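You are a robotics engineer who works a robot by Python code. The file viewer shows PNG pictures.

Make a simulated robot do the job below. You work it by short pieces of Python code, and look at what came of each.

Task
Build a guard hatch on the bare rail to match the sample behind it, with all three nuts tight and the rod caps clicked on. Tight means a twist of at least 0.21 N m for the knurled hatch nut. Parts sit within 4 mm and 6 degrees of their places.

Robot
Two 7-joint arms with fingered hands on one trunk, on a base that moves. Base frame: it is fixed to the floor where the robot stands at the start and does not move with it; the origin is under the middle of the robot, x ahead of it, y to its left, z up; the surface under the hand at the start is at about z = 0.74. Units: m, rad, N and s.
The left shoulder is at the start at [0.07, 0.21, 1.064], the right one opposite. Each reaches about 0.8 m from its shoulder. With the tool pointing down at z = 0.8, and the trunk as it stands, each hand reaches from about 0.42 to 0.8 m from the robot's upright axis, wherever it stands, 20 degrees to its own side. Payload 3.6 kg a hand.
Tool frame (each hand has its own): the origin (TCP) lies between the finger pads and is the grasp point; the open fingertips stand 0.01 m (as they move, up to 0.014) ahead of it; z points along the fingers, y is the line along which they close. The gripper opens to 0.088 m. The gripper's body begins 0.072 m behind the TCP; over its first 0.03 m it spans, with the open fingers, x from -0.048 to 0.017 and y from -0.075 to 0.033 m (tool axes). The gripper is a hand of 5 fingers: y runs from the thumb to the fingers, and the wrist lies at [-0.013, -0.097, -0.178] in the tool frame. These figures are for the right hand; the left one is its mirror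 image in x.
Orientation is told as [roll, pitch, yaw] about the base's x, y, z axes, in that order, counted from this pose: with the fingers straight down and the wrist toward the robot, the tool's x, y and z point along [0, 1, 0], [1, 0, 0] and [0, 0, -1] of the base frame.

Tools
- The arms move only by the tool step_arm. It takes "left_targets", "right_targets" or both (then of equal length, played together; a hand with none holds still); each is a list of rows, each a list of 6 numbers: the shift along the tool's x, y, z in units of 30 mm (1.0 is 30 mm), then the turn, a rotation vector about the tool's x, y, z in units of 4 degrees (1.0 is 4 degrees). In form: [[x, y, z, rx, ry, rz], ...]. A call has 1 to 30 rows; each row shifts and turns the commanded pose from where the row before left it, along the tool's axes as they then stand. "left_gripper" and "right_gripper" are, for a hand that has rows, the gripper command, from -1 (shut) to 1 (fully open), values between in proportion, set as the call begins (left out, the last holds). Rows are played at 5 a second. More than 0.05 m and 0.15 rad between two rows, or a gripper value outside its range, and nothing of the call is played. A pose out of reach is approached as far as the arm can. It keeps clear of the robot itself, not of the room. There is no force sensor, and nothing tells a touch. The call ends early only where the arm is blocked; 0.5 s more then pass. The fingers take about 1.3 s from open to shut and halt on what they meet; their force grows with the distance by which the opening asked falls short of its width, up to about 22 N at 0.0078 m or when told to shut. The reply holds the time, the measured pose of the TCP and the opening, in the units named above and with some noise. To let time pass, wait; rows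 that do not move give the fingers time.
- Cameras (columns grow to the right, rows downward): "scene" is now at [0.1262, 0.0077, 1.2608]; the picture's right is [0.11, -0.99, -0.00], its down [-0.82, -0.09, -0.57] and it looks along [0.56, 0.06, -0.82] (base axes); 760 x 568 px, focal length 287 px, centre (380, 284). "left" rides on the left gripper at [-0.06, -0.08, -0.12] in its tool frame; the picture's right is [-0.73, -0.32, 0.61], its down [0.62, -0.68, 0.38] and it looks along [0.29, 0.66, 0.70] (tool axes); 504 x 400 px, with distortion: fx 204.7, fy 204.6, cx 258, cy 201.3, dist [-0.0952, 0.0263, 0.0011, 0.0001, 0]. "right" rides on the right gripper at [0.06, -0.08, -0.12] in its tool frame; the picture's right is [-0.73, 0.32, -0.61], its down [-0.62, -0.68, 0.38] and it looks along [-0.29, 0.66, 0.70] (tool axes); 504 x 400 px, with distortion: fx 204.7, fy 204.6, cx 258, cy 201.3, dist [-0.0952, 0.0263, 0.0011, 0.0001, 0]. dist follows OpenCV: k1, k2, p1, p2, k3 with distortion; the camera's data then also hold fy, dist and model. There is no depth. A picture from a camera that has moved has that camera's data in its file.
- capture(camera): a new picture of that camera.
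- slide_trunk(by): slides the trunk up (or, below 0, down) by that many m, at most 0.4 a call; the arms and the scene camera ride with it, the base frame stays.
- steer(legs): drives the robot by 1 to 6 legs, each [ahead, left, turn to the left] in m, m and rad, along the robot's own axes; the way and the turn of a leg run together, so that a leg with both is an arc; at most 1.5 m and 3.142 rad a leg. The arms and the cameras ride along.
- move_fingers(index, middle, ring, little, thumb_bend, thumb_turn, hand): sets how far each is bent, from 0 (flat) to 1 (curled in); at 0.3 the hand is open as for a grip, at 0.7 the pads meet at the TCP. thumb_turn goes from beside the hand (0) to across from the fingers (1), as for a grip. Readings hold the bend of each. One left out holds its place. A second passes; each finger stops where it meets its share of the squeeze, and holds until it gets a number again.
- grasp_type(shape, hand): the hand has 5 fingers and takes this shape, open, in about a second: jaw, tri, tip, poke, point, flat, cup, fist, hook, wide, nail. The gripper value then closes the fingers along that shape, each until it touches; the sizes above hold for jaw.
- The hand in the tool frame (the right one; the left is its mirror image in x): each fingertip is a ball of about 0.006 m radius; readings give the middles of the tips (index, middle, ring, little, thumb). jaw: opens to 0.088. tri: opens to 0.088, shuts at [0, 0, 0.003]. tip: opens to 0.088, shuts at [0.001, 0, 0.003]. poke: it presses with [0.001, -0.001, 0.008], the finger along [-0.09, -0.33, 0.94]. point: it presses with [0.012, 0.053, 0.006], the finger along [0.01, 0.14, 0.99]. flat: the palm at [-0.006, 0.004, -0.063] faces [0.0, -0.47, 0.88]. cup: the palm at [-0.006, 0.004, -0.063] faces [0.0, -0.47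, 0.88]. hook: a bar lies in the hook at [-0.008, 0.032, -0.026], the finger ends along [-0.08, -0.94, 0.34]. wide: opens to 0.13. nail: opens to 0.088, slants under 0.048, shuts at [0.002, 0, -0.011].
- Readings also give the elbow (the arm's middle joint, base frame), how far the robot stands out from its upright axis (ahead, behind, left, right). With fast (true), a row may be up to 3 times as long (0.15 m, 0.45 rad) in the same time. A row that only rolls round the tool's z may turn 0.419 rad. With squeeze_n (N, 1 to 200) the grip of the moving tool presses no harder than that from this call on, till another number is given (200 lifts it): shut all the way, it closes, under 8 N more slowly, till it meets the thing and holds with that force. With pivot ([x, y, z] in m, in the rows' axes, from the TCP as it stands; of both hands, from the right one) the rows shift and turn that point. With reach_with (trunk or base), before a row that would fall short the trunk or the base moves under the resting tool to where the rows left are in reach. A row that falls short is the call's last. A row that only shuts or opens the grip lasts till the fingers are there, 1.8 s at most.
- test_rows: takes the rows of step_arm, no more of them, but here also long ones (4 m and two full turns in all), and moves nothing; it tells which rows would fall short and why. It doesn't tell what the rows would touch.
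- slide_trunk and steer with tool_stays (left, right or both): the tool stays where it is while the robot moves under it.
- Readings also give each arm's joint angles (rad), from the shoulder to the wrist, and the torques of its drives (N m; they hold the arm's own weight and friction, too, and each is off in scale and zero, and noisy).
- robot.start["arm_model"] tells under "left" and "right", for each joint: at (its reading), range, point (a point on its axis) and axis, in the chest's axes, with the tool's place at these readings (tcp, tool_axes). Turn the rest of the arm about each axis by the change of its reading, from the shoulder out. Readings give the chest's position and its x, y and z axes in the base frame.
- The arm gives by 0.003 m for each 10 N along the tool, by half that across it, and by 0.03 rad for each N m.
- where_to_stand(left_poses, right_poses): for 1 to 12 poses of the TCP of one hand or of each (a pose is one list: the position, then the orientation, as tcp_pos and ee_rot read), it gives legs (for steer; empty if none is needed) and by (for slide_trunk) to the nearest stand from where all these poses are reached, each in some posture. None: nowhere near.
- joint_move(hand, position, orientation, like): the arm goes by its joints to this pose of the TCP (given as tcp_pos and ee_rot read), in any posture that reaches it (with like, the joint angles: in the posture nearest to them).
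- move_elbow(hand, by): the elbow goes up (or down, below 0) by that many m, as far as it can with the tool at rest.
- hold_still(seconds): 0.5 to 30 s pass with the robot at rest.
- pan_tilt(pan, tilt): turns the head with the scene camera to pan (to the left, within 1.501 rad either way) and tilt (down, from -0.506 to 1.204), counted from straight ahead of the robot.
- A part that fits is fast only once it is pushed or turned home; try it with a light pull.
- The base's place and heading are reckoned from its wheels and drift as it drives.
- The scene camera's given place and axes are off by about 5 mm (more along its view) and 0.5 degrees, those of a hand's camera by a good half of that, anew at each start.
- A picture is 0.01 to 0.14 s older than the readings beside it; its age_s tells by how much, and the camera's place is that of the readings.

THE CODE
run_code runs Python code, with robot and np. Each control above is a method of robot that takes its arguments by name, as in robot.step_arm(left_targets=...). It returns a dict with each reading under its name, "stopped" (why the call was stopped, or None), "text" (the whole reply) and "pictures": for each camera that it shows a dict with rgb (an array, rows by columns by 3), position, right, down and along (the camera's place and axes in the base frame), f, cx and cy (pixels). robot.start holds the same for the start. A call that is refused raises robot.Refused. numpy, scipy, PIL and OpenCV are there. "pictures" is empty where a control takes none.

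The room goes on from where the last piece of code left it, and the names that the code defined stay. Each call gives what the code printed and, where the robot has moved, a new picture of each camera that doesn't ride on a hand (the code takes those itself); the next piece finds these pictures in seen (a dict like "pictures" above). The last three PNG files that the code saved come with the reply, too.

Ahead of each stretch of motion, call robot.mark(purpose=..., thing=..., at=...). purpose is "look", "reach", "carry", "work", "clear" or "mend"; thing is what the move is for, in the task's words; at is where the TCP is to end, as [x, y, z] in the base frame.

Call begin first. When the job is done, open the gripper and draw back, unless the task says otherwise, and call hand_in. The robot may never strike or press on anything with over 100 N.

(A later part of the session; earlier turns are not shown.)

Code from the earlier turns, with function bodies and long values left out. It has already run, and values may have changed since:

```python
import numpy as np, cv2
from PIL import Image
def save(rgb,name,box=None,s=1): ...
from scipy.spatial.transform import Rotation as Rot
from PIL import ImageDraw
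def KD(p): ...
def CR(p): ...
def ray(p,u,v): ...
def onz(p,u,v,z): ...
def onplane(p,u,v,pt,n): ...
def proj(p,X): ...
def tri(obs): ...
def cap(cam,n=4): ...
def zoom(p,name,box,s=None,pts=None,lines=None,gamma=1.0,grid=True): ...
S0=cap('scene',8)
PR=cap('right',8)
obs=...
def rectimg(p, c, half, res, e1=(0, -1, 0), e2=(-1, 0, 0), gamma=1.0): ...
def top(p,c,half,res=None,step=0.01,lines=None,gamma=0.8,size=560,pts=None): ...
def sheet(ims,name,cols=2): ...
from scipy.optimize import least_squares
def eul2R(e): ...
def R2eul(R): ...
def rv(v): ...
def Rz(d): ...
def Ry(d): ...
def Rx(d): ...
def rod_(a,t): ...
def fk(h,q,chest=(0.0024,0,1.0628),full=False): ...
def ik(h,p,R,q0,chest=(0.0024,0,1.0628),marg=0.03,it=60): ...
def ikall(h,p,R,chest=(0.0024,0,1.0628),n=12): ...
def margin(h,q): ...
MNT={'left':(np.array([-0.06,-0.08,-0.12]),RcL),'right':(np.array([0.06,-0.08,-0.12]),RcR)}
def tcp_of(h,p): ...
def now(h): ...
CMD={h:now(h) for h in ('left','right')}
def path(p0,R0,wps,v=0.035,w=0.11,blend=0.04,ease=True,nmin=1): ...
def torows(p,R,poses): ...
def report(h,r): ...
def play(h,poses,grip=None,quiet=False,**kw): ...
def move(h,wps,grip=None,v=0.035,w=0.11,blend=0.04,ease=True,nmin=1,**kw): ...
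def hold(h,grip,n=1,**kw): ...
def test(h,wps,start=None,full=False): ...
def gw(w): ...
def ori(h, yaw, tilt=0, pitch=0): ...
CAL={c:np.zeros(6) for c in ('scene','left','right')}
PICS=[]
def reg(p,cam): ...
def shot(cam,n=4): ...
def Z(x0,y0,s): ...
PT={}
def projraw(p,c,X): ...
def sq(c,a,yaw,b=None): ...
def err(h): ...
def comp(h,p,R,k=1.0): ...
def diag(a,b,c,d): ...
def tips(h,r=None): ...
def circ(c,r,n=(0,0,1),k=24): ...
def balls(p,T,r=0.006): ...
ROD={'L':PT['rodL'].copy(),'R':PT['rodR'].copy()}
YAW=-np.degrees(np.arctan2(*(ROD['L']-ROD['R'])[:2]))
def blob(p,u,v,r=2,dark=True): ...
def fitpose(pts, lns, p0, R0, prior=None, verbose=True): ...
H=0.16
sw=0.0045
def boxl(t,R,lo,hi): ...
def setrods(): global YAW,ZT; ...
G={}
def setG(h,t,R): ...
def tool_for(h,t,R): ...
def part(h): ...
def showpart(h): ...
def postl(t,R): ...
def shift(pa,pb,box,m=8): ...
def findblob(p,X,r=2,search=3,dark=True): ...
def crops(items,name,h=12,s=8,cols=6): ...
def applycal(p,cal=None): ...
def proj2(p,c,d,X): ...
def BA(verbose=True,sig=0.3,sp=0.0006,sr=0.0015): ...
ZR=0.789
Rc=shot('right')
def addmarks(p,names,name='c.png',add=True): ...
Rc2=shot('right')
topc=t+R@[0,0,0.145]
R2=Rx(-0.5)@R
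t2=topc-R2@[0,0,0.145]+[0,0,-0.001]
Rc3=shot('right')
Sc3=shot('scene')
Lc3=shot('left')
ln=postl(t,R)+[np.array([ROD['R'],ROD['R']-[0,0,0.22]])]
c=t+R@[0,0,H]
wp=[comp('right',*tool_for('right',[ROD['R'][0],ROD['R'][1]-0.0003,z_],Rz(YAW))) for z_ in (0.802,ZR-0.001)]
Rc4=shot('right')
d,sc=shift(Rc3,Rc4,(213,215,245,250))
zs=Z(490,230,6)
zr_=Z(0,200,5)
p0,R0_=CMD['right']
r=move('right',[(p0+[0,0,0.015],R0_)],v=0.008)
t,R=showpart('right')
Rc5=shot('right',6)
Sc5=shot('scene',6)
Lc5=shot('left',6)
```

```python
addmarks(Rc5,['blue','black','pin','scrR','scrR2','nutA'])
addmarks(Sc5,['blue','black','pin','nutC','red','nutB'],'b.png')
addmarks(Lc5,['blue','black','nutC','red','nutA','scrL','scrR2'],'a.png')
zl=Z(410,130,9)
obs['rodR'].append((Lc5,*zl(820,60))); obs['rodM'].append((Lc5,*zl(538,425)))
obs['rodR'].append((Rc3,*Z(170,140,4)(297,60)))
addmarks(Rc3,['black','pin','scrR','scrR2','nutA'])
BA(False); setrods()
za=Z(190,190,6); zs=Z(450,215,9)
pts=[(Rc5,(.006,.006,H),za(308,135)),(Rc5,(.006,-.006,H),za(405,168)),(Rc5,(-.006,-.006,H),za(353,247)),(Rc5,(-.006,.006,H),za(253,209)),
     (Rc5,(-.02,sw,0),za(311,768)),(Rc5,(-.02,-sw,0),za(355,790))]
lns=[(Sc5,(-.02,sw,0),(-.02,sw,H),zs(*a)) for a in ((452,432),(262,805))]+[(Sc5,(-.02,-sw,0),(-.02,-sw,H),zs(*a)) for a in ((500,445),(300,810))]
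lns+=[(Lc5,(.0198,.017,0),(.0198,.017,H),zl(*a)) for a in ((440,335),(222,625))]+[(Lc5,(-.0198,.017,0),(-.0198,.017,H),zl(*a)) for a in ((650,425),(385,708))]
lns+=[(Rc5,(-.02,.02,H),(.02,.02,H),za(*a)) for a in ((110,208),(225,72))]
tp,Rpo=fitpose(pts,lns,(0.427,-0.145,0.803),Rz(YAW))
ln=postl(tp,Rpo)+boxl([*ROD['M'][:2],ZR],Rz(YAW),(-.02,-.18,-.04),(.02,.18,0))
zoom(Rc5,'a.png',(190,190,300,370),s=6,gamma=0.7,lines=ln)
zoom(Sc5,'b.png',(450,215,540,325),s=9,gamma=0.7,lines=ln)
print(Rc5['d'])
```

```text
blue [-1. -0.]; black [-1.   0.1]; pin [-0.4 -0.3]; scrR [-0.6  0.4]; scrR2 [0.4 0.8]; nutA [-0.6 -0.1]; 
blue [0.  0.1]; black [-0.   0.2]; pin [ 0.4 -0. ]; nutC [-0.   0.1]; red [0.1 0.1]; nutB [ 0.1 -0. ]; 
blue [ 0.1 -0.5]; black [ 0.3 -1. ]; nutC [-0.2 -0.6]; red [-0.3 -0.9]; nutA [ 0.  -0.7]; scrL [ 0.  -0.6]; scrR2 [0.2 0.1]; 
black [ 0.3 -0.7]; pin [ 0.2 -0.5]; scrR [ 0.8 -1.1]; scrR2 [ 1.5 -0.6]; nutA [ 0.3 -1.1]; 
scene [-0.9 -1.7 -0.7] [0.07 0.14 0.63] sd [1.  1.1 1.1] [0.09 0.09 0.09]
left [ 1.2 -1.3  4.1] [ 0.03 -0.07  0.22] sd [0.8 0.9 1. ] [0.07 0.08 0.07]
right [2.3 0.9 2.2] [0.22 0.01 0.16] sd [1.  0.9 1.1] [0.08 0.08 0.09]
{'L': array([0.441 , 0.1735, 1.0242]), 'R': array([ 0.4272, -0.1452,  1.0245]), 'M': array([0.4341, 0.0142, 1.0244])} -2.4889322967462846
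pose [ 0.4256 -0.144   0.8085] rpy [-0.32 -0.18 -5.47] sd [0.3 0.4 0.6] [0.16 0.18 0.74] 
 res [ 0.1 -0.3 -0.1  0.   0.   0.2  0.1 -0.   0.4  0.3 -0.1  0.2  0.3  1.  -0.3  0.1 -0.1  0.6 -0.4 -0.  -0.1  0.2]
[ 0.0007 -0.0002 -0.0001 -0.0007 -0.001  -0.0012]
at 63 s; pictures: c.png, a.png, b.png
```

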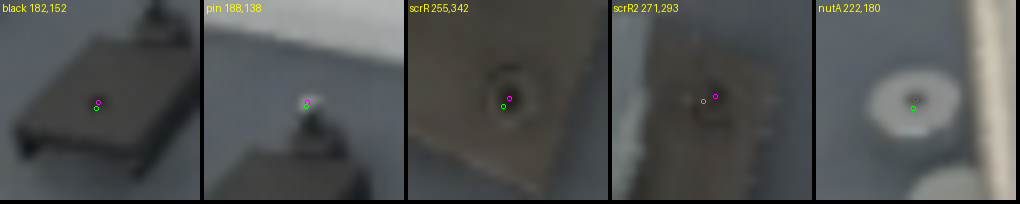

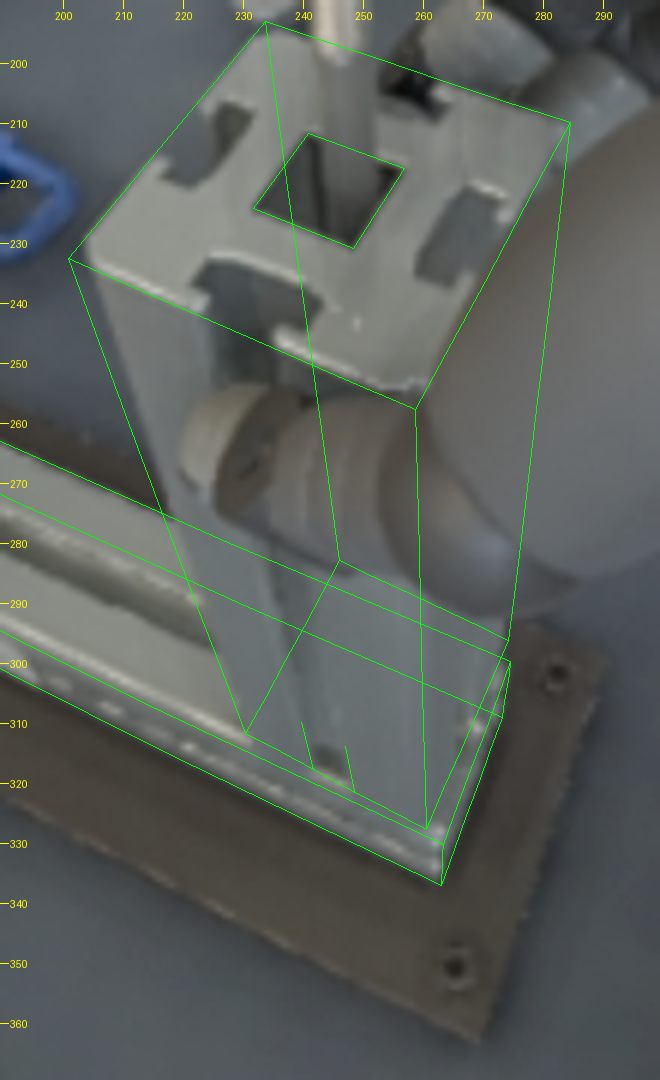

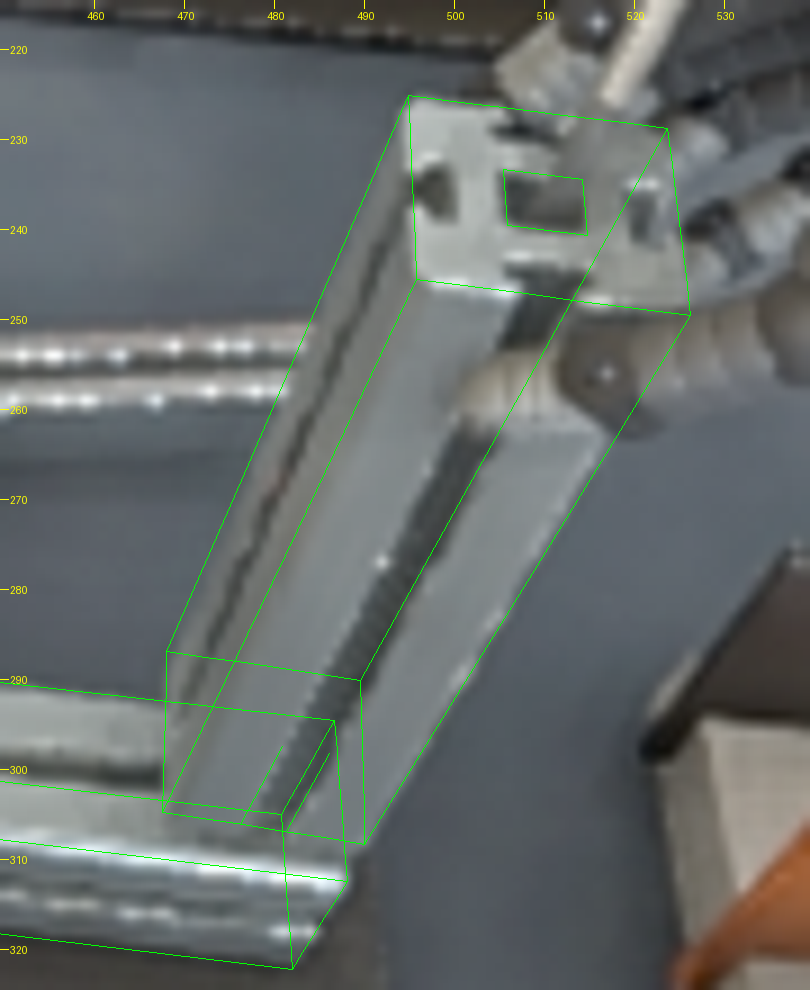

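```python
def tcpc(h,p):
    # tool pose from a localised picture
    d=p.get('d',np.zeros(6)); t,Rc_=MNT[h]; R=rv(d[3:])@p['R0']@Rc_.T; return p['pos0']+d[:3]-R@t,R
def setGp(h,p,t,R):
    pt,Rt=tcpc(h,p); G[h]=(Rt.T@(np.array(t)-pt),Rt.T@R)
def partp(h,p):
    pt,Rt=tcpc(h,p); t,R=pt+Rt@G[h][0],Rt@G[h][1]; print('part',t,np.round(Rot.from_matrix(R).as_euler('xyz',degrees=True),2)); return t,R
def localise(p,names,sp=0.0007,sr=0.002,sig=0.3,verbose=True):
    X=[];UV=[]
    for n in names:
        q=proj(p,PT[n])[0]
        if not (6<q[0]<p['rgb'].shape[1]-6 and 6<q[1]<p['rgb'].shape[0]-6): continue
        uv=np.array(findblob(p,PT[n],search=2,dark=(n!='pin')))
        if np.linalg.norm(uv-q)<2.5: X.append(PT[n]);UV.append(uv)
    if not X: return p
    X=np.array(X);UV=np.array(UV)
    s=least_squares(lambda d:np.r_[((proj2(p,CAL[p['cam']],d,X)-UV)/sig).ravel(),d[:3]/sp,d[3:]/sr],np.zeros(6),x_scale=0.001,loss='soft_l1',f_scale=1.5)
    p['d']=s.x; applycal(p)
    if verbose: print('loc',p['cam'],len(X),np.round(s.x[:3]*1000,1),np.round(np.degrees(s.x[3:]),2),'res',np.round(np.linalg.norm(s.fun[:-6].reshape(-1,2),axis=1)*sig,1))
    return p
setGp('right',Rc5,tp,Rpo)
pt,Rt=tool_for('right',[*ROD['R'][:2],0.8035],Rz(YAW))
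r=move('right',[(pt-[-0.0009,-0.0003,0.0006],Rt)],v=0.004,w=0.03)
Rc6=localise(shot('right'),['blue','black','pin','scrR','scrR2','nutA']); t,R=partp('right',Rc6)
print(shift(Rc5,Rc6,(208,208,245,245)),shift(Rc5,Rc6,(232,295,262,312)))
```

```text
right t=64.0 stop: None p [ 0.4305 -0.1472  0.9407] err mm [-0.6 -0.7  2.3] rot err deg [ 0.12 -0.37 -0.31] w 0.0295 bend [0.54, 0.56, 0.58, 0.62, 0.55, 0.96]
    q [-0.358, 2.363, 0.061, 2.379, 2.251, 0.143, 0.646] tau [9.85, 6.84, 4.69, -0.78, -0.12, 0.1, -0.01] elbow [0.1769, -0.4241, 1.2621] chest z 1.0647
loc right 6 [-0.2  0.2  0. ] [-0.02  0.04 -0.04] res [0.3 0.1 0.5 0.4 0.3 2.3]
part [ 0.428  -0.1452  0.8052] [ 0.12 -0.32 -2.84]
(array([-0.7778, -1.9554]), np.float32(0.9271862)) (array([-3.0357, -2.625 ]), np.float32(0.8976479))
at 64 s; pictures: scene
```

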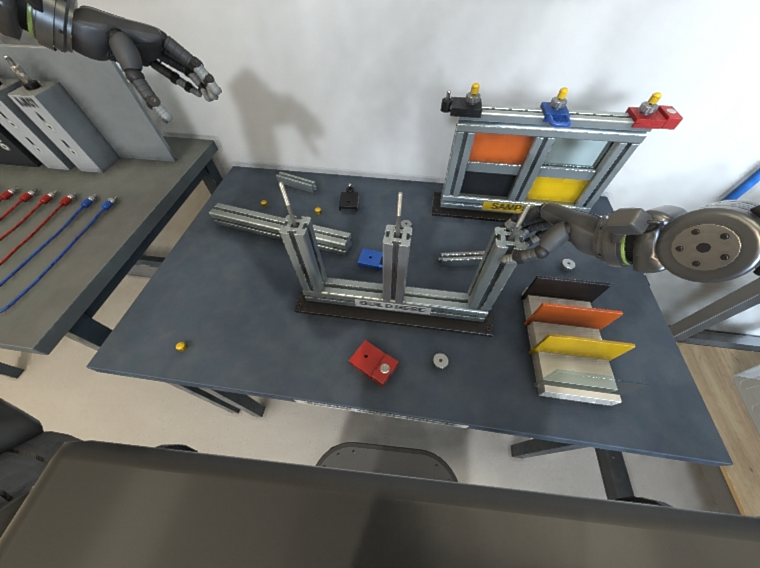

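```python
for i,p in enumerate(PICS): print(i,p['cam'],p['position'],end=' | ')
def side(p,c,half,e1,res=0.0001,step=0.005,gamma=0.6,lines=None):
    hx,hy=(half,half) if np.isscalar(half) else half
    e1=np.array(e1,float);e1/=np.linalg.norm(e1)
    im=Image.fromarray(rectimg(p,c,(hx,hy),res,e1=e1,e2=(0,0,-1),gamma=gamma)); d=ImageDraw.Draw(im)
    f=lambda X:(((np.array(X)-c)@e1+hx)/res-.5,(c[2]-X[2]+hy)/res-.5)
    for z_ in np.arange(np.ceil((c[2]-hy)/step),np.floor((c[2]+hy)/step)+1)*step:
        v=(c[2]-z_+hy)/res-.5; d.text((2,v-5),'%d'%round(z_*1000),fill=(255,255,0))
        for a in np.arange(np.ceil(-hx/step),np.floor(hx/step)+1)*step:
            u=(a+hx)/res-.5; d.line([(u-1,v),(u+1,v)],fill=(0,255,255)); d.line([(u,v-1),(u,v+1)],fill=(0,255,255))
    for a in np.arange(np.ceil(-hx/step),np.floor(hx/step)+1)*step: d.text(((a+hx)/res-8,2),'%d'%round(a*1000),fill=(255,255,0))
    if lines is not None:
        for l in lines: d.line([f(a) for a in l],fill=(0,255,0))
    return im
Lk=[p for p in PICS if p['cam']=='left' and abs(p['position'][0]-0.35)<0.05 and abs(p['position'][1]-0.37)<0.05 and p['position'][2]<1.08]
print(len(Lk))
c=np.array([*ROD['L'][:2],0.805])
ims=[]
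for p in Lk[:1]+[S0]:
    d=c-p['position']; ims.append(side(p,c,0.025,(d[1],-d[0],0)))
sheet(ims,'a.png')
q=proj(Lk[0],c)[0]; zoom(Lk[0],'b.png',(q[0]-30,q[1]-25,q[0]+30,q[1]+25),s=14,gamma=0.5,lines=boxl([*ROD['L'][:2],ZR],Rz(YAW),(-.005,-.005,0),(.005,.005,.018)))
```

```text
0 scene [0.1271 0.0088 1.2624] | 1 scene [0.1253 0.0096 1.2638] | 2 left [0.4616 0.1623 1.3559] | 3 left [0.2496 0.4585 1.1032] | 4 right [ 0.4231 -0.2126  1.3835] | 5 left [0.254  0.4599 1.0143] | 6 scene [0.1255 0.0098 1.2638] | 7 left [0.2534 0.4598 1.0144] | 8 scene [0.1255 0.0098 1.2638] | 9 left [0.3566 0.0466 1.3205] | 10 scene [0.1269 0.0085 1.2623] | 11 right [ 0.4228 -0.2127  1.3832] | 12 left [0.3637 0.038  1.3044] | 13 scene [0.1271 0.0085 1.2629] | 14 left [0.3622 0.0369 1.2698] | 15 scene [0.1271 0.0085 1.2622] | 16 left [0.3645 0.0383 1.0879] | 17 scene [0.1274 0.0084 1.2625] | 18 left [0.3626 0.0399 1.0673] | 19 scene [0.1275 0.0085 1.2625] | 20 left [0.3624 0.0399 1.0678] | 21 left [0.331  0.3709 1.0525] | 22 scene [0.1259 0.0096 1.2611] | 23 left [0.3685 0.1949 1.3196] | 24 scene [0.1269 0.0092 1.2646] | 25 left [0.3649 0.206  1.3027] | 26 scene [0.127  0.0093 1.2646] | 27 left [0.3652 0.2049 1.2739] | 28 left [0.3666 0.2076 1.0793] | 29 scene [0.127  0.0094 1.2632] | 30 left [0.3666 0.2066 1.0606] | 31 left [0.4638 0.3573 1.211 ] | 32 scene [0.127  0.0095 1.2634] | 33 scene [0.127  0.0095 1.2634] | 34 right [ 0.4233 -0.2113  1.3837] | 35 right [ 0.5709 -0.3306  1.056 ] | 36 right [ 0.3507 -0.1693  1.3178] | 37 scene [0.1269 0.0094 1.2628] | 38 left [0.464  0.3556 1.2114] | 39 right [ 0.3506 -0.181   1.2984] | 40 scene [0.1271 0.0094 1.2628] | 41 right [ 0.3514 -0.1819  1.2731] | 42 right [ 0.3491 -0.1819  1.0771] | 43 scene [0.1274 0.0094 1.2614] | 44 left [0.4641 0.3556 1.2114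] | 45 right [ 0.3481 -0.1828  1.0631] | 46 right [ 0.3492 -0.1818  1.071 ] | 47 scene [0.1271 0.0094 1.2628] | 48 left [0.4636 0.3561 1.2113] | 49 right [ 0.3527 -0.1884  1.0671] | 1
at 64 s; pictures: a.png, b.png
```

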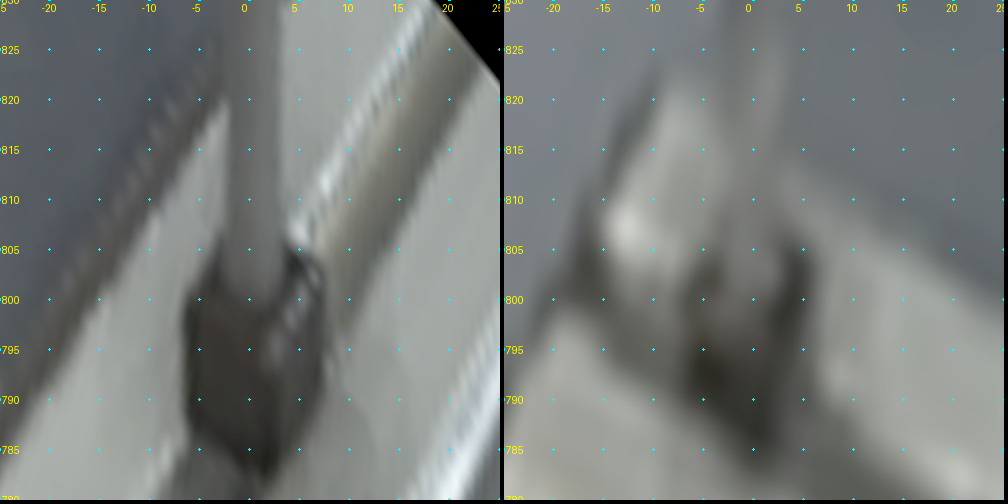

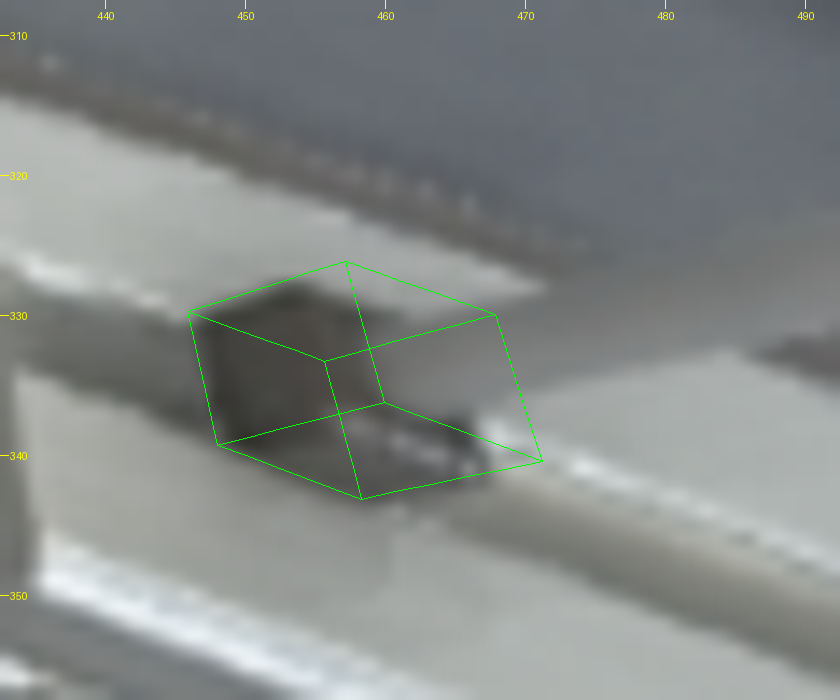

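```python
localise(Rc4,['blue','black','pin','scrR','scrR2','nutA'])
Sc6=localise(shot('scene',6),['blue','black','pin','nutC','red','nutB'])
c=np.array([*ROD['R'][:2],0.80])+Rz(YAW)@[-0.02,0,0]; e1=Rz(YAW)@[0,-1,0]
sheet([side(p,c,(0.028,0.03),e1,res=0.00014,gamma=0.9) for p in (Rc3,Rc4,Rc5,Rc6,Sc3,Sc6)],'a.png',3)
c=np.array([*ROD['R'][:2],0.9685])
sheet([top(p,c,0.028,size=400,lines=[sq(c,.012,YAW)],step=0.005) for p in (Rc3,Rc4,Rc5,Rc6,Sc3,Sc6)],'b.png',3)
```

```text
loc right 6 [ 0.  -0.  -0.1] [-0.04  0.04 -0.02] res [0.1 0.2 0.3 0.2 0.2 0. ]
loc scene 6 [-0.2 -0.1  0.2] [ 0.03 -0.04 -0.02] res [0.1 0.  0.3 0.1 0.1 0.1]
at 64 s; pictures: a.png, b.png
```

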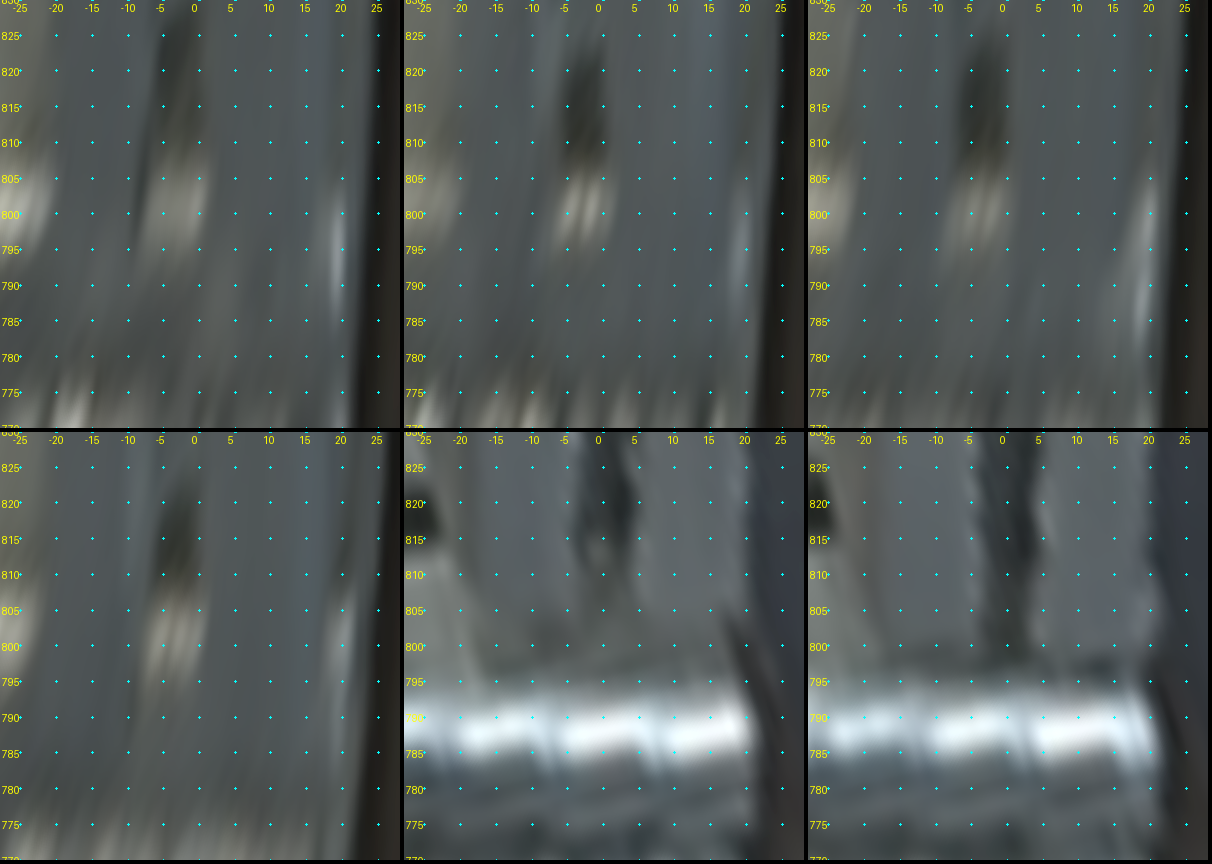

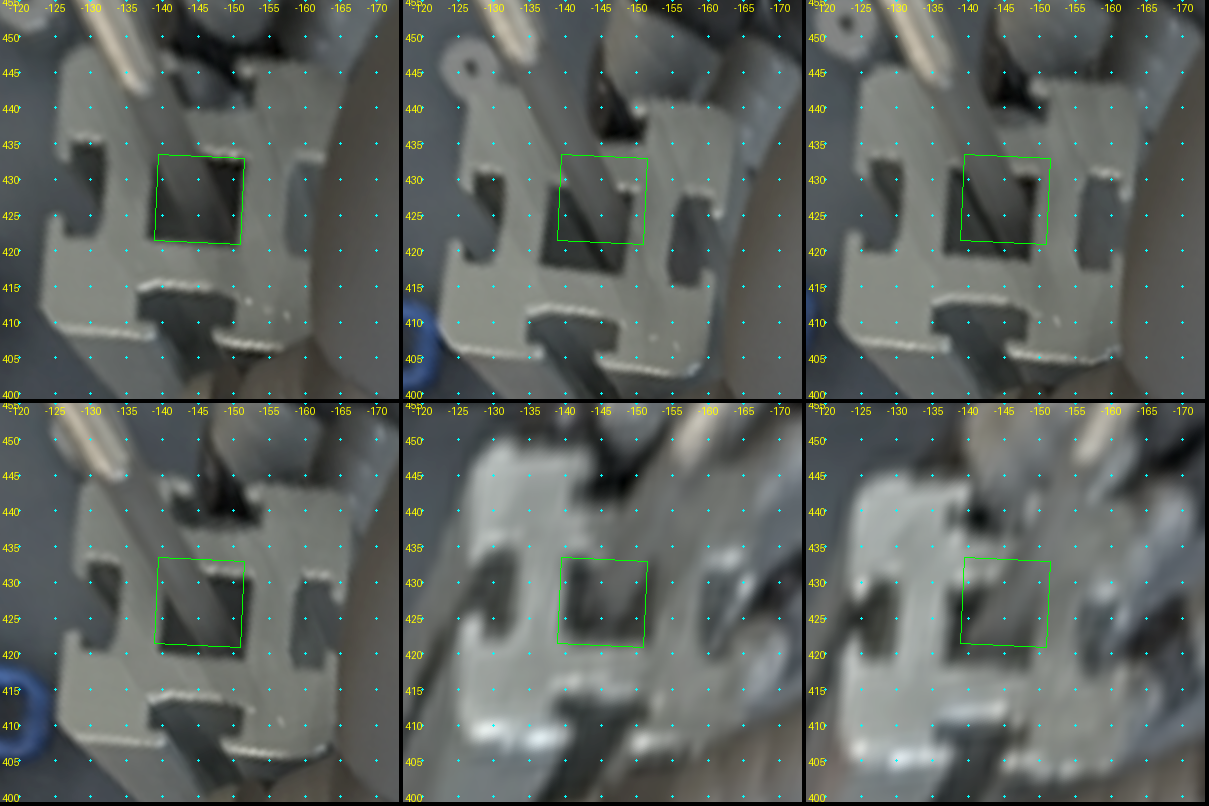

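```python
from scipy.ndimage import map_coordinates
def edge_at(p,A,B,rng=2.5,sign=0,chan=None):
    # strongest edge across the projected piece A-B; returns (u,v), strength
    a,b=proj(p,[A,B]); L=np.linalg.norm(b-a); 
    if L<1e-6: return None
    tdir=(b-a)/L; n=np.array([-tdir[1],tdir[0]]); m=proj(p,[(np.array(A)+B)/2])[0]
    if not (3<m[0]<p['rgb'].shape[1]-4 and 3<m[1]<p['rgb'].shape[0]-4): return None
    s=np.linspace(-L/2,L/2,max(3,int(L))); o=np.arange(-rng-1,rng+1.01,0.1)
    UV=m+s[:,None,None]*tdir+o[None,:,None]*n
    if 'f32' not in p: p['f32']=[p['rgb'][...,k].astype(np.float32) for k in range(3)]
    pr=np.stack([map_coordinates(c,[UV[...,1],UV[...,0]],order=1,mode='nearest').mean(0) for c in p['f32']],1)
    if chan is not None: pr=(pr@np.array(chan,float))[:,None]
    gr=(pr[16:]-pr[:-16])/1.6; oo=o[8:-8]
    g=np.linalg.norm(gr,axis=1)/np.sqrt(pr.shape[1])
    if sign: g=np.clip(sign*gr.mean(1),0,None)
    g=np.convolve(g,np.ones(5)/5,'same'); k=g.argmax()
    if k<3 or k>len(g)-4: return None
    lo=k;hi=k
    while lo>0 and g[lo-1]>0.7*g[k]: lo-=1
    while hi<len(g)-1 and g[hi+1]>0.7*g[k]: hi+=1
    w=g[lo:hi+1]-0.7*g[k]; off=(w*oo[lo:hi+1]).sum()/w.sum()
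    return m+off*n,g[k],off
def silh(p,t,R,ax,cen,r):
    # the two outline lines (model frame offsets) of a rounded bar along model axis ax; cen: the 4 corner centres
    o=R.T@(p['position']-t); k=[i for i in range(3) if i!=ax]; out=[]
    for sg in (1,-1):
        best=None
        for c in cen:
            d=np.array(c)-o[k]; D=np.linalg.norm(d); base=np.arctan2(*(-o[k])[::-1]); an=(np.arctan2(d[1],d[0])-base+np.pi)%(2*np.pi)-np.pi+sg*np.arcsin(r/D)
            if best is None or sg*an>sg*best[0]: best=(an,np.array(c)+r*sg*np.array([-np.sin(an+base),np.cos(an+base)]))
        m=np.zeros(3);m[k]=best[1];out.append(m)
    return out
RC=0.004; CEN=[(a*(0.02-RC),b*(0.02-RC)) for a in (1,-1) for b in (1,-1)]
def edges(p,t,R,A,B,n=4,rng=2.5,minS=3,sign=0,chan=None):
    A=np.array(A,float);B=np.array(B,float);out=[]
    for i in range(n):
        a=A+(B-A)*i/n;b=A+(B-A)*(i+1)/n; e=edge_at(p,t+R@a,t+R@b,rng,sign,chan)
        if e is not None and e[1]>minS: out.append((p,a,b,e[0]))
    return out
def showedges(p,lns,name,box,s=None,lines=None,gamma=0.8):
    s=zoom(p,name,box,s,lines=lines,gamma=gamma); im=Image.open(name); d=ImageDraw.Draw(im)
    for l in lns:
        if l[0] is p:
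            X,Y=(l[-1][0]-int(round(box[0]))+.5)*s,(l[-1][1]-int(round(box[1]))+.5)*s; d.ellipse([X-2,Y-2,X+2,Y+2],outline=(255,0,255))
    im.save(name); return im
Lc6=localise(shot('left',6),['blue','black','nutC','red','nutA','scrL','scrR2','nutB'])
t,R=np.array([0.4265,-0.1445,0.805]),Rz(-3.5); ez=np.array([0,0,1.])
for it in range(2):
    lns=[]
    a,b=silh(Rc6,t,R,2,CEN,RC); lns+=edges(Rc6,t,R,a+0.004*ez,a+0.08*ez,4)+edges(Rc6,t,R,a+0.135*ez,a+0.155*ez,2)+edges(Rc6,t,R,b+0.002*ez,b+0.02*ez,2)
    a,b=silh(Sc6,t,R,2,CEN,RC); lns+=edges(Sc6,t,R,a+0.004*ez,a+0.15*ez,7)+edges(Sc6,t,R,b+0.004*ez,b+0.12*ez,6)
    a,b=silh(Lc6,t,R,2,CEN,RC); lns+=edges(Lc6,t,R,a+0.04*ez,a+0.12*ez,4)+edges(Lc6,t,R,b+0.03*ez,b+0.12*ez,4)
    for A,B in (((.006,.005,H),(.006,-.005,H)),((-.006,.005,H),(-.006,-.005,H)),((.005,.006,H),(-.005,.006,H)),((.005,-.006,H),(-.005,-.006,H))):
        if A[0]!=.006: lns+=edges(Rc6,t,R,A,B,2,rng=3)
    lns+=edges(Rc6,t,R,(.016,.02,H),(.006,.02,H),1,rng=3)+edges(Rc6,t,R,(-.016,.02,H),(-.006,.02,H),1,rng=3)
    lns+=edges(Sc6,t,R,(.02,.016,H),(.02,.006,H),1,rng=3)
    t,R=fitpose([],lns,t,R)
ln=postl(t,R)
sheet([showedges(Rc6,lns,'a.png',(190,180,300,350),4,ln),showedges(Sc6,lns,'a.png',(455,215,535,325),6,ln),showedges(Lc6,lns,'a.png',(420,150,500,230),6,ln)],'a.png',3)
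print(t-ROD['R'])
```

```text
loc left 7 [-0.2  0.2 -0.3] [0.03 0.09 0.06] res [0.1 0.5 0.1 0.2 0.2 0.4 0.5]
pose [ 0.4234 -0.1445  0.8055] rpy [-0.    1.55 -5.79] sd [0.6 0.4 0.6] [0.21 0.29 0.93] 
 res [-0.4 -0.1  0.3  0.3 -0.4 -0.3  0.1  0.3  0.3  0.4  0.5  0.3  0.4 -1.1 -0.2 -0.2 -0.2 -1.8 -0.4 -0.5 -0.7  0.3  0.2  0.8  0.6 -0.1 -0.3  0.2  0.2  0.2]
pose [ 0.4224 -0.1455  0.8065] rpy [-0.27  1.64 -7.73] sd [0.5 0.3 0.6] [0.2  0.29 1.08] 
 res [-0.8 -0.2  0.1  0.3  0.3 -0.3 -1.3  1.   1.1  1.2  1.2  1.3  1.3 -0.2 -0.2 -0.2  0.  -0.1 -0.1 -1.3 -0.3 -0.3 -0.3 -0.8 -0.9 -1.1 -1.7  0.5  0.1  1.1  0.4
  0.1 -0.2  0.6  0.7  0.5]
[-0.0048 -0.0003 -0.218 ]
at 64 s; pictures: a.png
```

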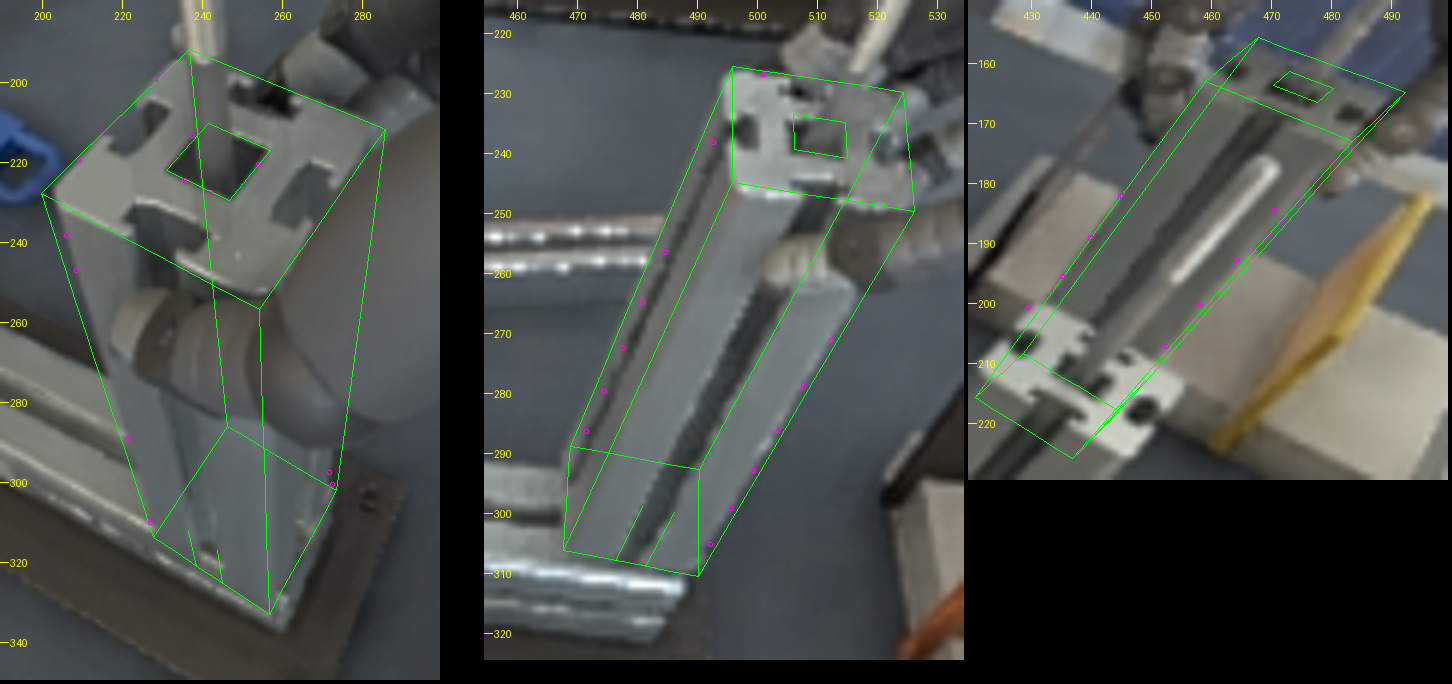

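```python
t,R=np.array([0.4255,-0.1443,0.805]),Rz(-4.0)
for it in range(3):
    lns=[]
    a,b=silh(Rc6,t,R,2,CEN,RC); lns+=edges(Rc6,t,R,a+0.002*ez,a+0.08*ez,6,sign=0)+edges(Rc6,t,R,a+0.135*ez,a+0.155*ez,2)
    a,b=silh(Sc6,t,R,2,CEN,RC); lns+=edges(Sc6,t,R,(-.02,sw,.02),(-.02,sw,.125),6,rng=1.5)+edges(Sc6,t,R,b+0.004*ez,b+0.12*ez,6)
    a,b=silh(Lc6,t,R,2,CEN,RC); lns+=edges(Lc6,t,R,a+0.04*ez,a+0.12*ez,4,rng=1.8)+edges(Lc6,t,R,b+0.03*ez,b+0.12*ez,4,rng=1.8)
    for A,B in (((-.006,.005,H),(-.006,-.005,H)),((.005,.006,H),(-.005,.006,H)),((.005,-.006,H),(-.005,-.006,H))):
        lns+=edges(Rc6,t,R,A,B,2,rng=3)
    lns+=edges(Rc6,t,R,(.016,.02,H),(.006,.02,H),1,rng=3)+edges(Rc6,t,R,(-.016,.02,H),(-.006,.02,H),1,rng=3)
    lns+=edges(Sc6,t,R,(.02,.016,H),(.02,.006,H),1,rng=3)
    t,R=fitpose([],lns,t,R,verbose=it==2)
ln=postl(t,R)
sheet([showedges(Rc6,lns,'a.png',(190,180,300,350),4,ln),showedges(Sc6,lns,'a.png',(455,215,535,325),6,ln),showedges(Lc6,lns,'a.png',(420,150,500,230),6,ln)],'a.png',3)
print(t-ROD['R'], t+R@[0,0,H]-ROD['R'])
```

```text
pose [ 0.4225 -0.1449  0.8055] rpy [-0.19  1.86 -5.18] sd [0.5 0.4 0.6] [0.2  0.25 0.93] 
 res [-0.9  0.1 -0.3  0.2  0.3  0.3  0.3 -0.  -0.   0.1  0.2  0.2  0.1 -0.  -0.   0.   0.2  0.1  0.2 -0.4 -0.4 -0.4  0.9 -0.5 -0.7 -0.8  0.4  0.4  0.9  0.5 -0.2
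 -0.3  0.2 -0.   0. ]
[-0.0046  0.0003 -0.219 ] [ 0.0006  0.0004 -0.0591]
at 64 s; pictures: a.png
```

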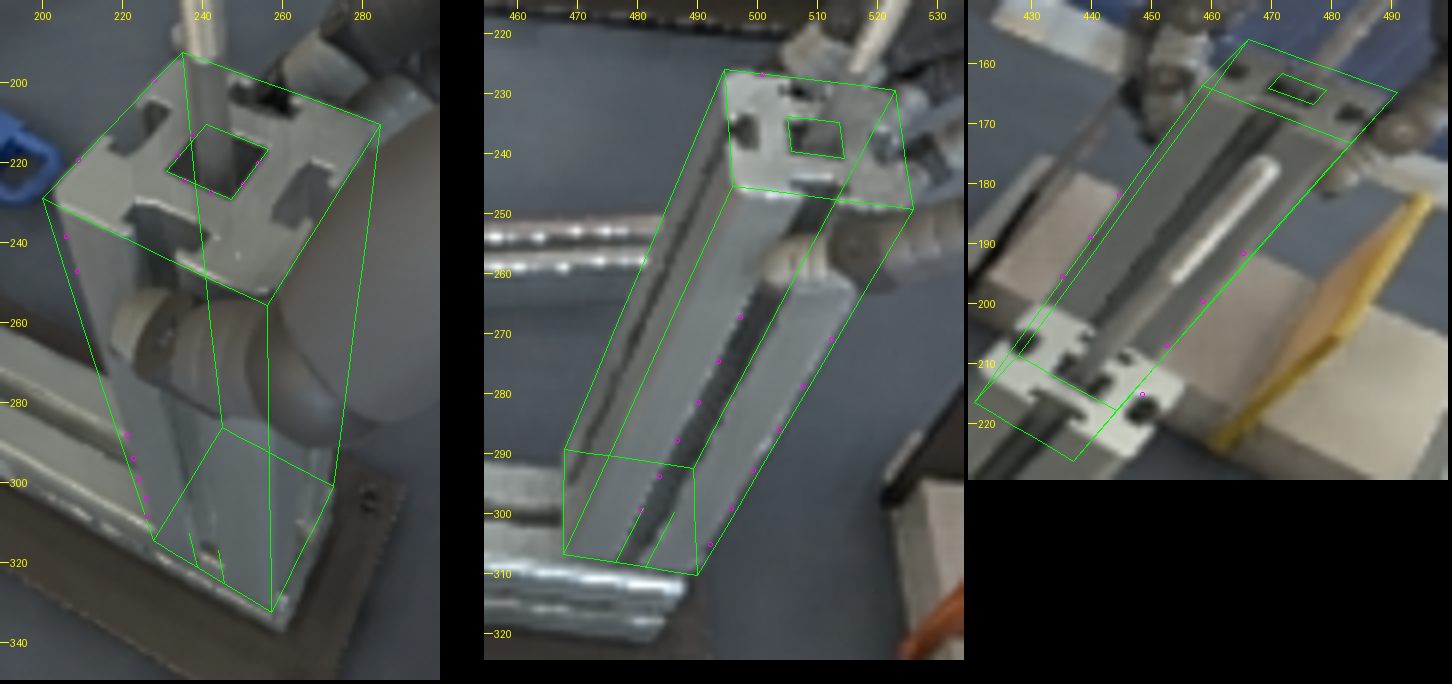

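```python
def fitpostR(Rp_,Sp_,Lp_,t,R):
    for it in range(3):
        lns=[]
        a,b=silh(Rp_,t,R,2,CEN,RC); lns+=edges(Rp_,t,R,a+0.01*ez,a+0.08*ez,5)+edges(Rp_,t,R,a+0.135*ez,a+0.155*ez,2)
        a,b=silh(Sp_,t,R,2,CEN,RC); lns+=edges(Sp_,t,R,(-.02,sw,.02),(-.02,sw,.125),6,rng=1.5)+edges(Sp_,t,R,b+0.004*ez,b+0.12*ez,6)
        a,b=silh(Lp_,t,R,2,CEN,RC); lns+=edges(Lp_,t,R,a+0.06*ez,a+0.12*ez,4,rng=2.5)+edges(Lp_,t,R,b+0.05*ez,b+0.12*ez,4,rng=2.5)
        for A,B in (((-.006,.005,H),(-.006,-.005,H)),((.005,.006,H),(-.005,.006,H)),((.005,-.006,H),(-.005,-.006,H))):
            lns+=edges(Rp_,t,R,A,B,2,rng=3)
        lns+=edges(Rp_,t,R,(.016,.02,H),(.006,.02,H),1,rng=3)+edges(Rp_,t,R,(-.016,.02,H),(-.006,.02,H),1,rng=3)
        lns+=edges(Sp_,t,R,(.02,.016,H),(.02,.006,H),1,rng=3)
        t,R=fitpose([],lns,t,R,verbose=it==2)
    print(np.round((t-ROD['R'])*1000,1)[:2], np.round((t+R@[0,0,H]-ROD['R'])*1000,1)[:2]); return t,R,lns
localise(Sc3,['blue','black','pin','nutC','red','nutB']); localise(Lc3,['blue','black','nutC','red','nutA','scrL','scrR2','nutB'])
t3,R3,l3=fitpostR(Rc3,Sc3,Lc3,np.array([0.427,-0.1443,0.809]),Rz(-3.0))
t5,R5,l5=fitpostR(Rc5,Sc5,Lc5,np.array([0.4245,-0.1443,0.807]),Rz(-5.0))
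t6,R6,l6=fitpostR(Rc6,Sc6,Lc6,np.array([0.4245,-0.1443,0.806]),Rz(-5.0))
ims=[]
for (a,b,c),l,ln in (((Rc3,Sc3,Lc3),l3,postl(t3,R3)),((Rc5,Sc5,Lc5),l5,postl(t5,R5))):
    ims+=[showedges(a,l,'a.png',(190,190,300,340),3,ln),showedges(b,l,'a.png',(455,220,535,315),5,ln),showedges(c,l,'a.png',(420,150,500,230),5,ln)]
sheet(ims,'a.png',3)
```

```text
loc scene 6 [ 0.1 -0.  -0.1] [ 0.    0.   -0.01] res [0.1 0.1 0.1 0.1 0.1 0. ]
loc left 7 [-0.   0.4 -0.1] [0.04 0.08 0.07] res [0.1 0.7 0.1 0.1 0.3 0.3 0.4]
pose [ 0.4238 -0.1454  0.8104] rpy [-0.09  0.75 -5.31] sd [0.5 0.4 0.6] [0.2  0.28 0.89] 
 res [-0.4 -0.6  0.1  0.2  0.3  0.2  0.  -0.   0.1  0.3  0.2 -0.1 -0.1  0.2  0.2  0.2  0.1 -0.3 -0.2 -0.3 -0.3 -0.3 -0.4 -0.4 -1.   0.3  0.2  0.7  0.6 -0.2 -0.3
  0.2  0.  -0. ]
[-3.3 -0.2] [-1.3 -0.2]
pose [ 0.4226 -0.1446  0.8082] rpy [-0.67  0.95 -5.65] sd [0.5 0.4 0.6] [0.2  0.26 0.91] 
 res [-1.1  0.5 -0.1  0.1 -1.8  0.4  0.3  0.   0.   0.1  0.2  0.4  0.2 -0.   0.1  0.2  0.2  0.1  0.2 -0.4 -0.4 -0.4 -0.4 -0.7 -0.5 -0.5 -0.9  0.4  0.3  0.6  0.5
 -0.1 -0.3  0.2  0.1 -0.1]
[-4.6  0.6] [-1.8  2.2]
pose [ 0.4229 -0.145   0.8055] rpy [-0.23  1.74 -5.4 ] sd [0.5 0.4 0.6] [0.2  0.25 0.93] 
 res [-0.8 -0.1 -0.3  0.1  0.1  0.3  0.3  0.   0.   0.1  0.3  0.2  0.2 -0.  -0.   0.1  0.3  0.1  0.2 -0.3 -0.3 -0.3 -0.3 -0.6 -0.4 -0.6 -1.   0.4  0.3  0.9  0.5
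 -0.2 -0.3  0.2  0.   0.1]
[-4.3  0.2] [0.6 0.3]
at 64 s; pictures: a.png
```

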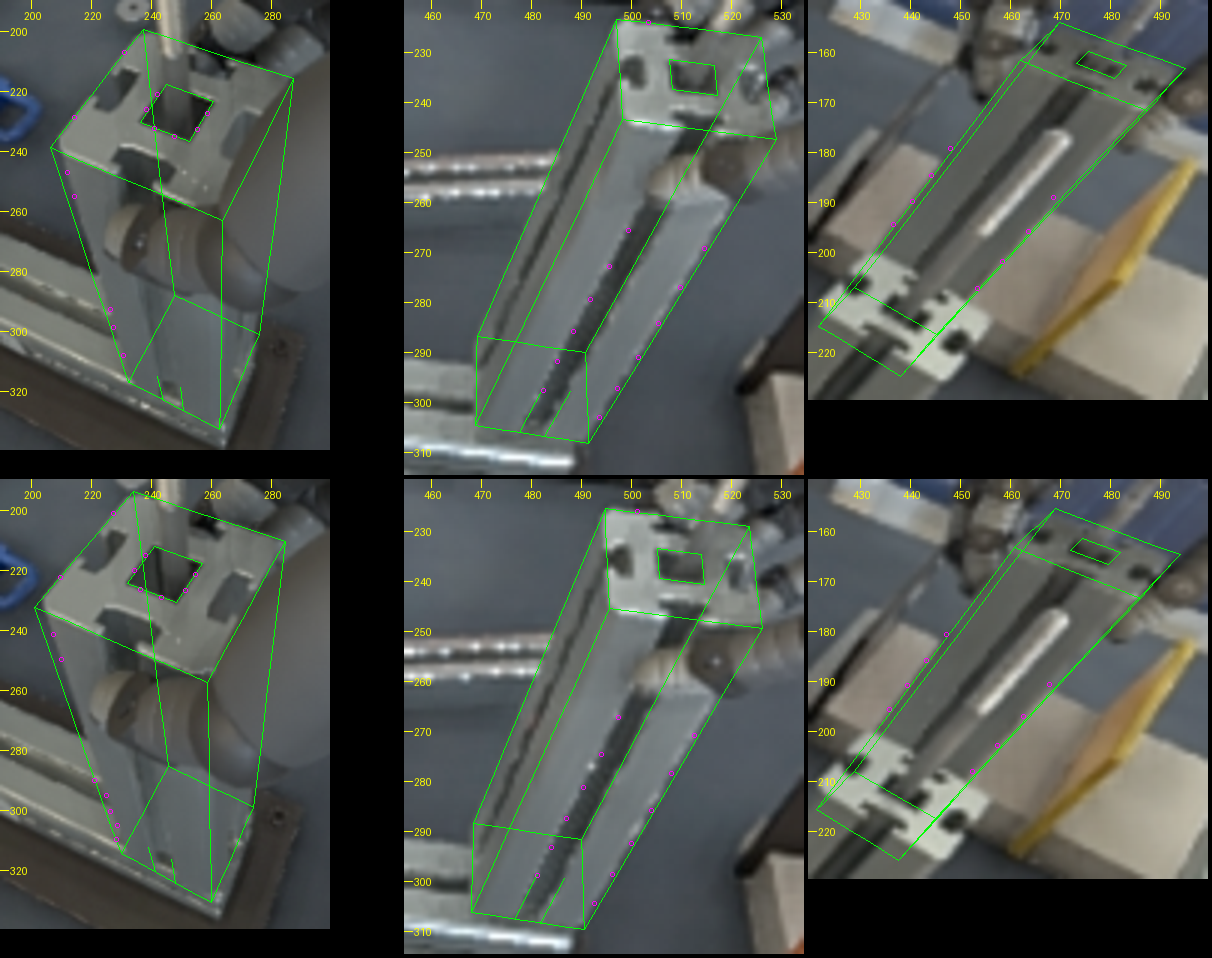

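```python
p0,R0_=CMD['right']; Rn=Rz(0.8)@R0_
r=play('right',[(p0+[0,0,0.006],R0_),(p0+[0.0003,0,0.013],Rn),(p0+[0.0003,0,0.013],Rn),(p0+[0.0003,0,0.009],Rn),(p0+[0.0003,0,0.006],Rn)])
def three():
    return (localise(shot('right'),['blue','black','pin','scrR','scrR2','nutA']),localise(shot('scene',6),['blue','black','pin','nutC','red','nutB']),localise(shot('left',6),['blue','black','nutC','red','nutA','scrL','scrR2','nutB']))
Rc7,Sc7,Lc7=three(); t,R=partp('right',Rc7)
t7,R7,l7=fitpostR(Rc7,Sc7,Lc7,t+[-0.0015,0,0],R)
ln=postl(t7,R7)
sheet([showedges(Rc7,l7,'a.png',(190,180,300,350),4,ln),showedges(Sc7,l7,'a.png',(455,215,535,325),6,ln),showedges(Lc7,l7,'a.png',(420,150,500,230),6,ln)],'a.png',3)
```

```text
right t=65.7 stop: None p [ 0.4292 -0.1452  0.9443] err mm [-2.2  1.3 -0.1] rot err deg [-0.08 -0.31 -0.04] w 0.0295 bend [0.54, 0.56, 0.58, 0.62, 0.55, 0.96]
    q [-0.347, 2.334, 0.08, 2.368, 2.231, 0.094, 0.649] tau [10.58, 6.4, 6.92, -1.27, 0.09, 1.05, 0.18] elbow [0.1713, -0.4333, 1.2551] chest z 1.0646
loc right 6 [ 0.7 -0.4  0.3] [-0.09 -0.11 -0.01] res [0.1 0.1 0.4 0.1 0.4 1.6]
loc scene 6 [-0.  -0.1  0. ] [ 0.01 -0.   -0.02] res [0.1 0.2 0.1 0.1 0.  0.1]
loc left 7 [-0.1  0.4 -0.2] [0.04 0.09 0.05] res [0.1 0.5 0.1 0.1 0.2 0.3 0.4]
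part [ 0.4281 -0.1447  0.8091] [-0.16 -0.42 -1.74]
pose [ 0.4227 -0.1464  0.8096] rpy [-1.25  1.59 -4.7 ] sd [0.5 0.4 0.6] [0.21 0.24 0.95] 
 res [-0.5 -0.3 -0.3  0.1  0.2  0.3  0.   0.1  0.1 -0.   0.1  0.4 -0.   0.1  0.   0.3  0.3  0.3 -0.4 -0.4 -0.4 -0.5 -0.7 -0.7 -0.6 -1.1  0.4  0.3  0.8  0.5 -0.2
 -0.3  0.3  0.1  0. ]
[-4.5 -1.2] [0.2 1.9]
at 66 s; pictures: scene, a.png
```

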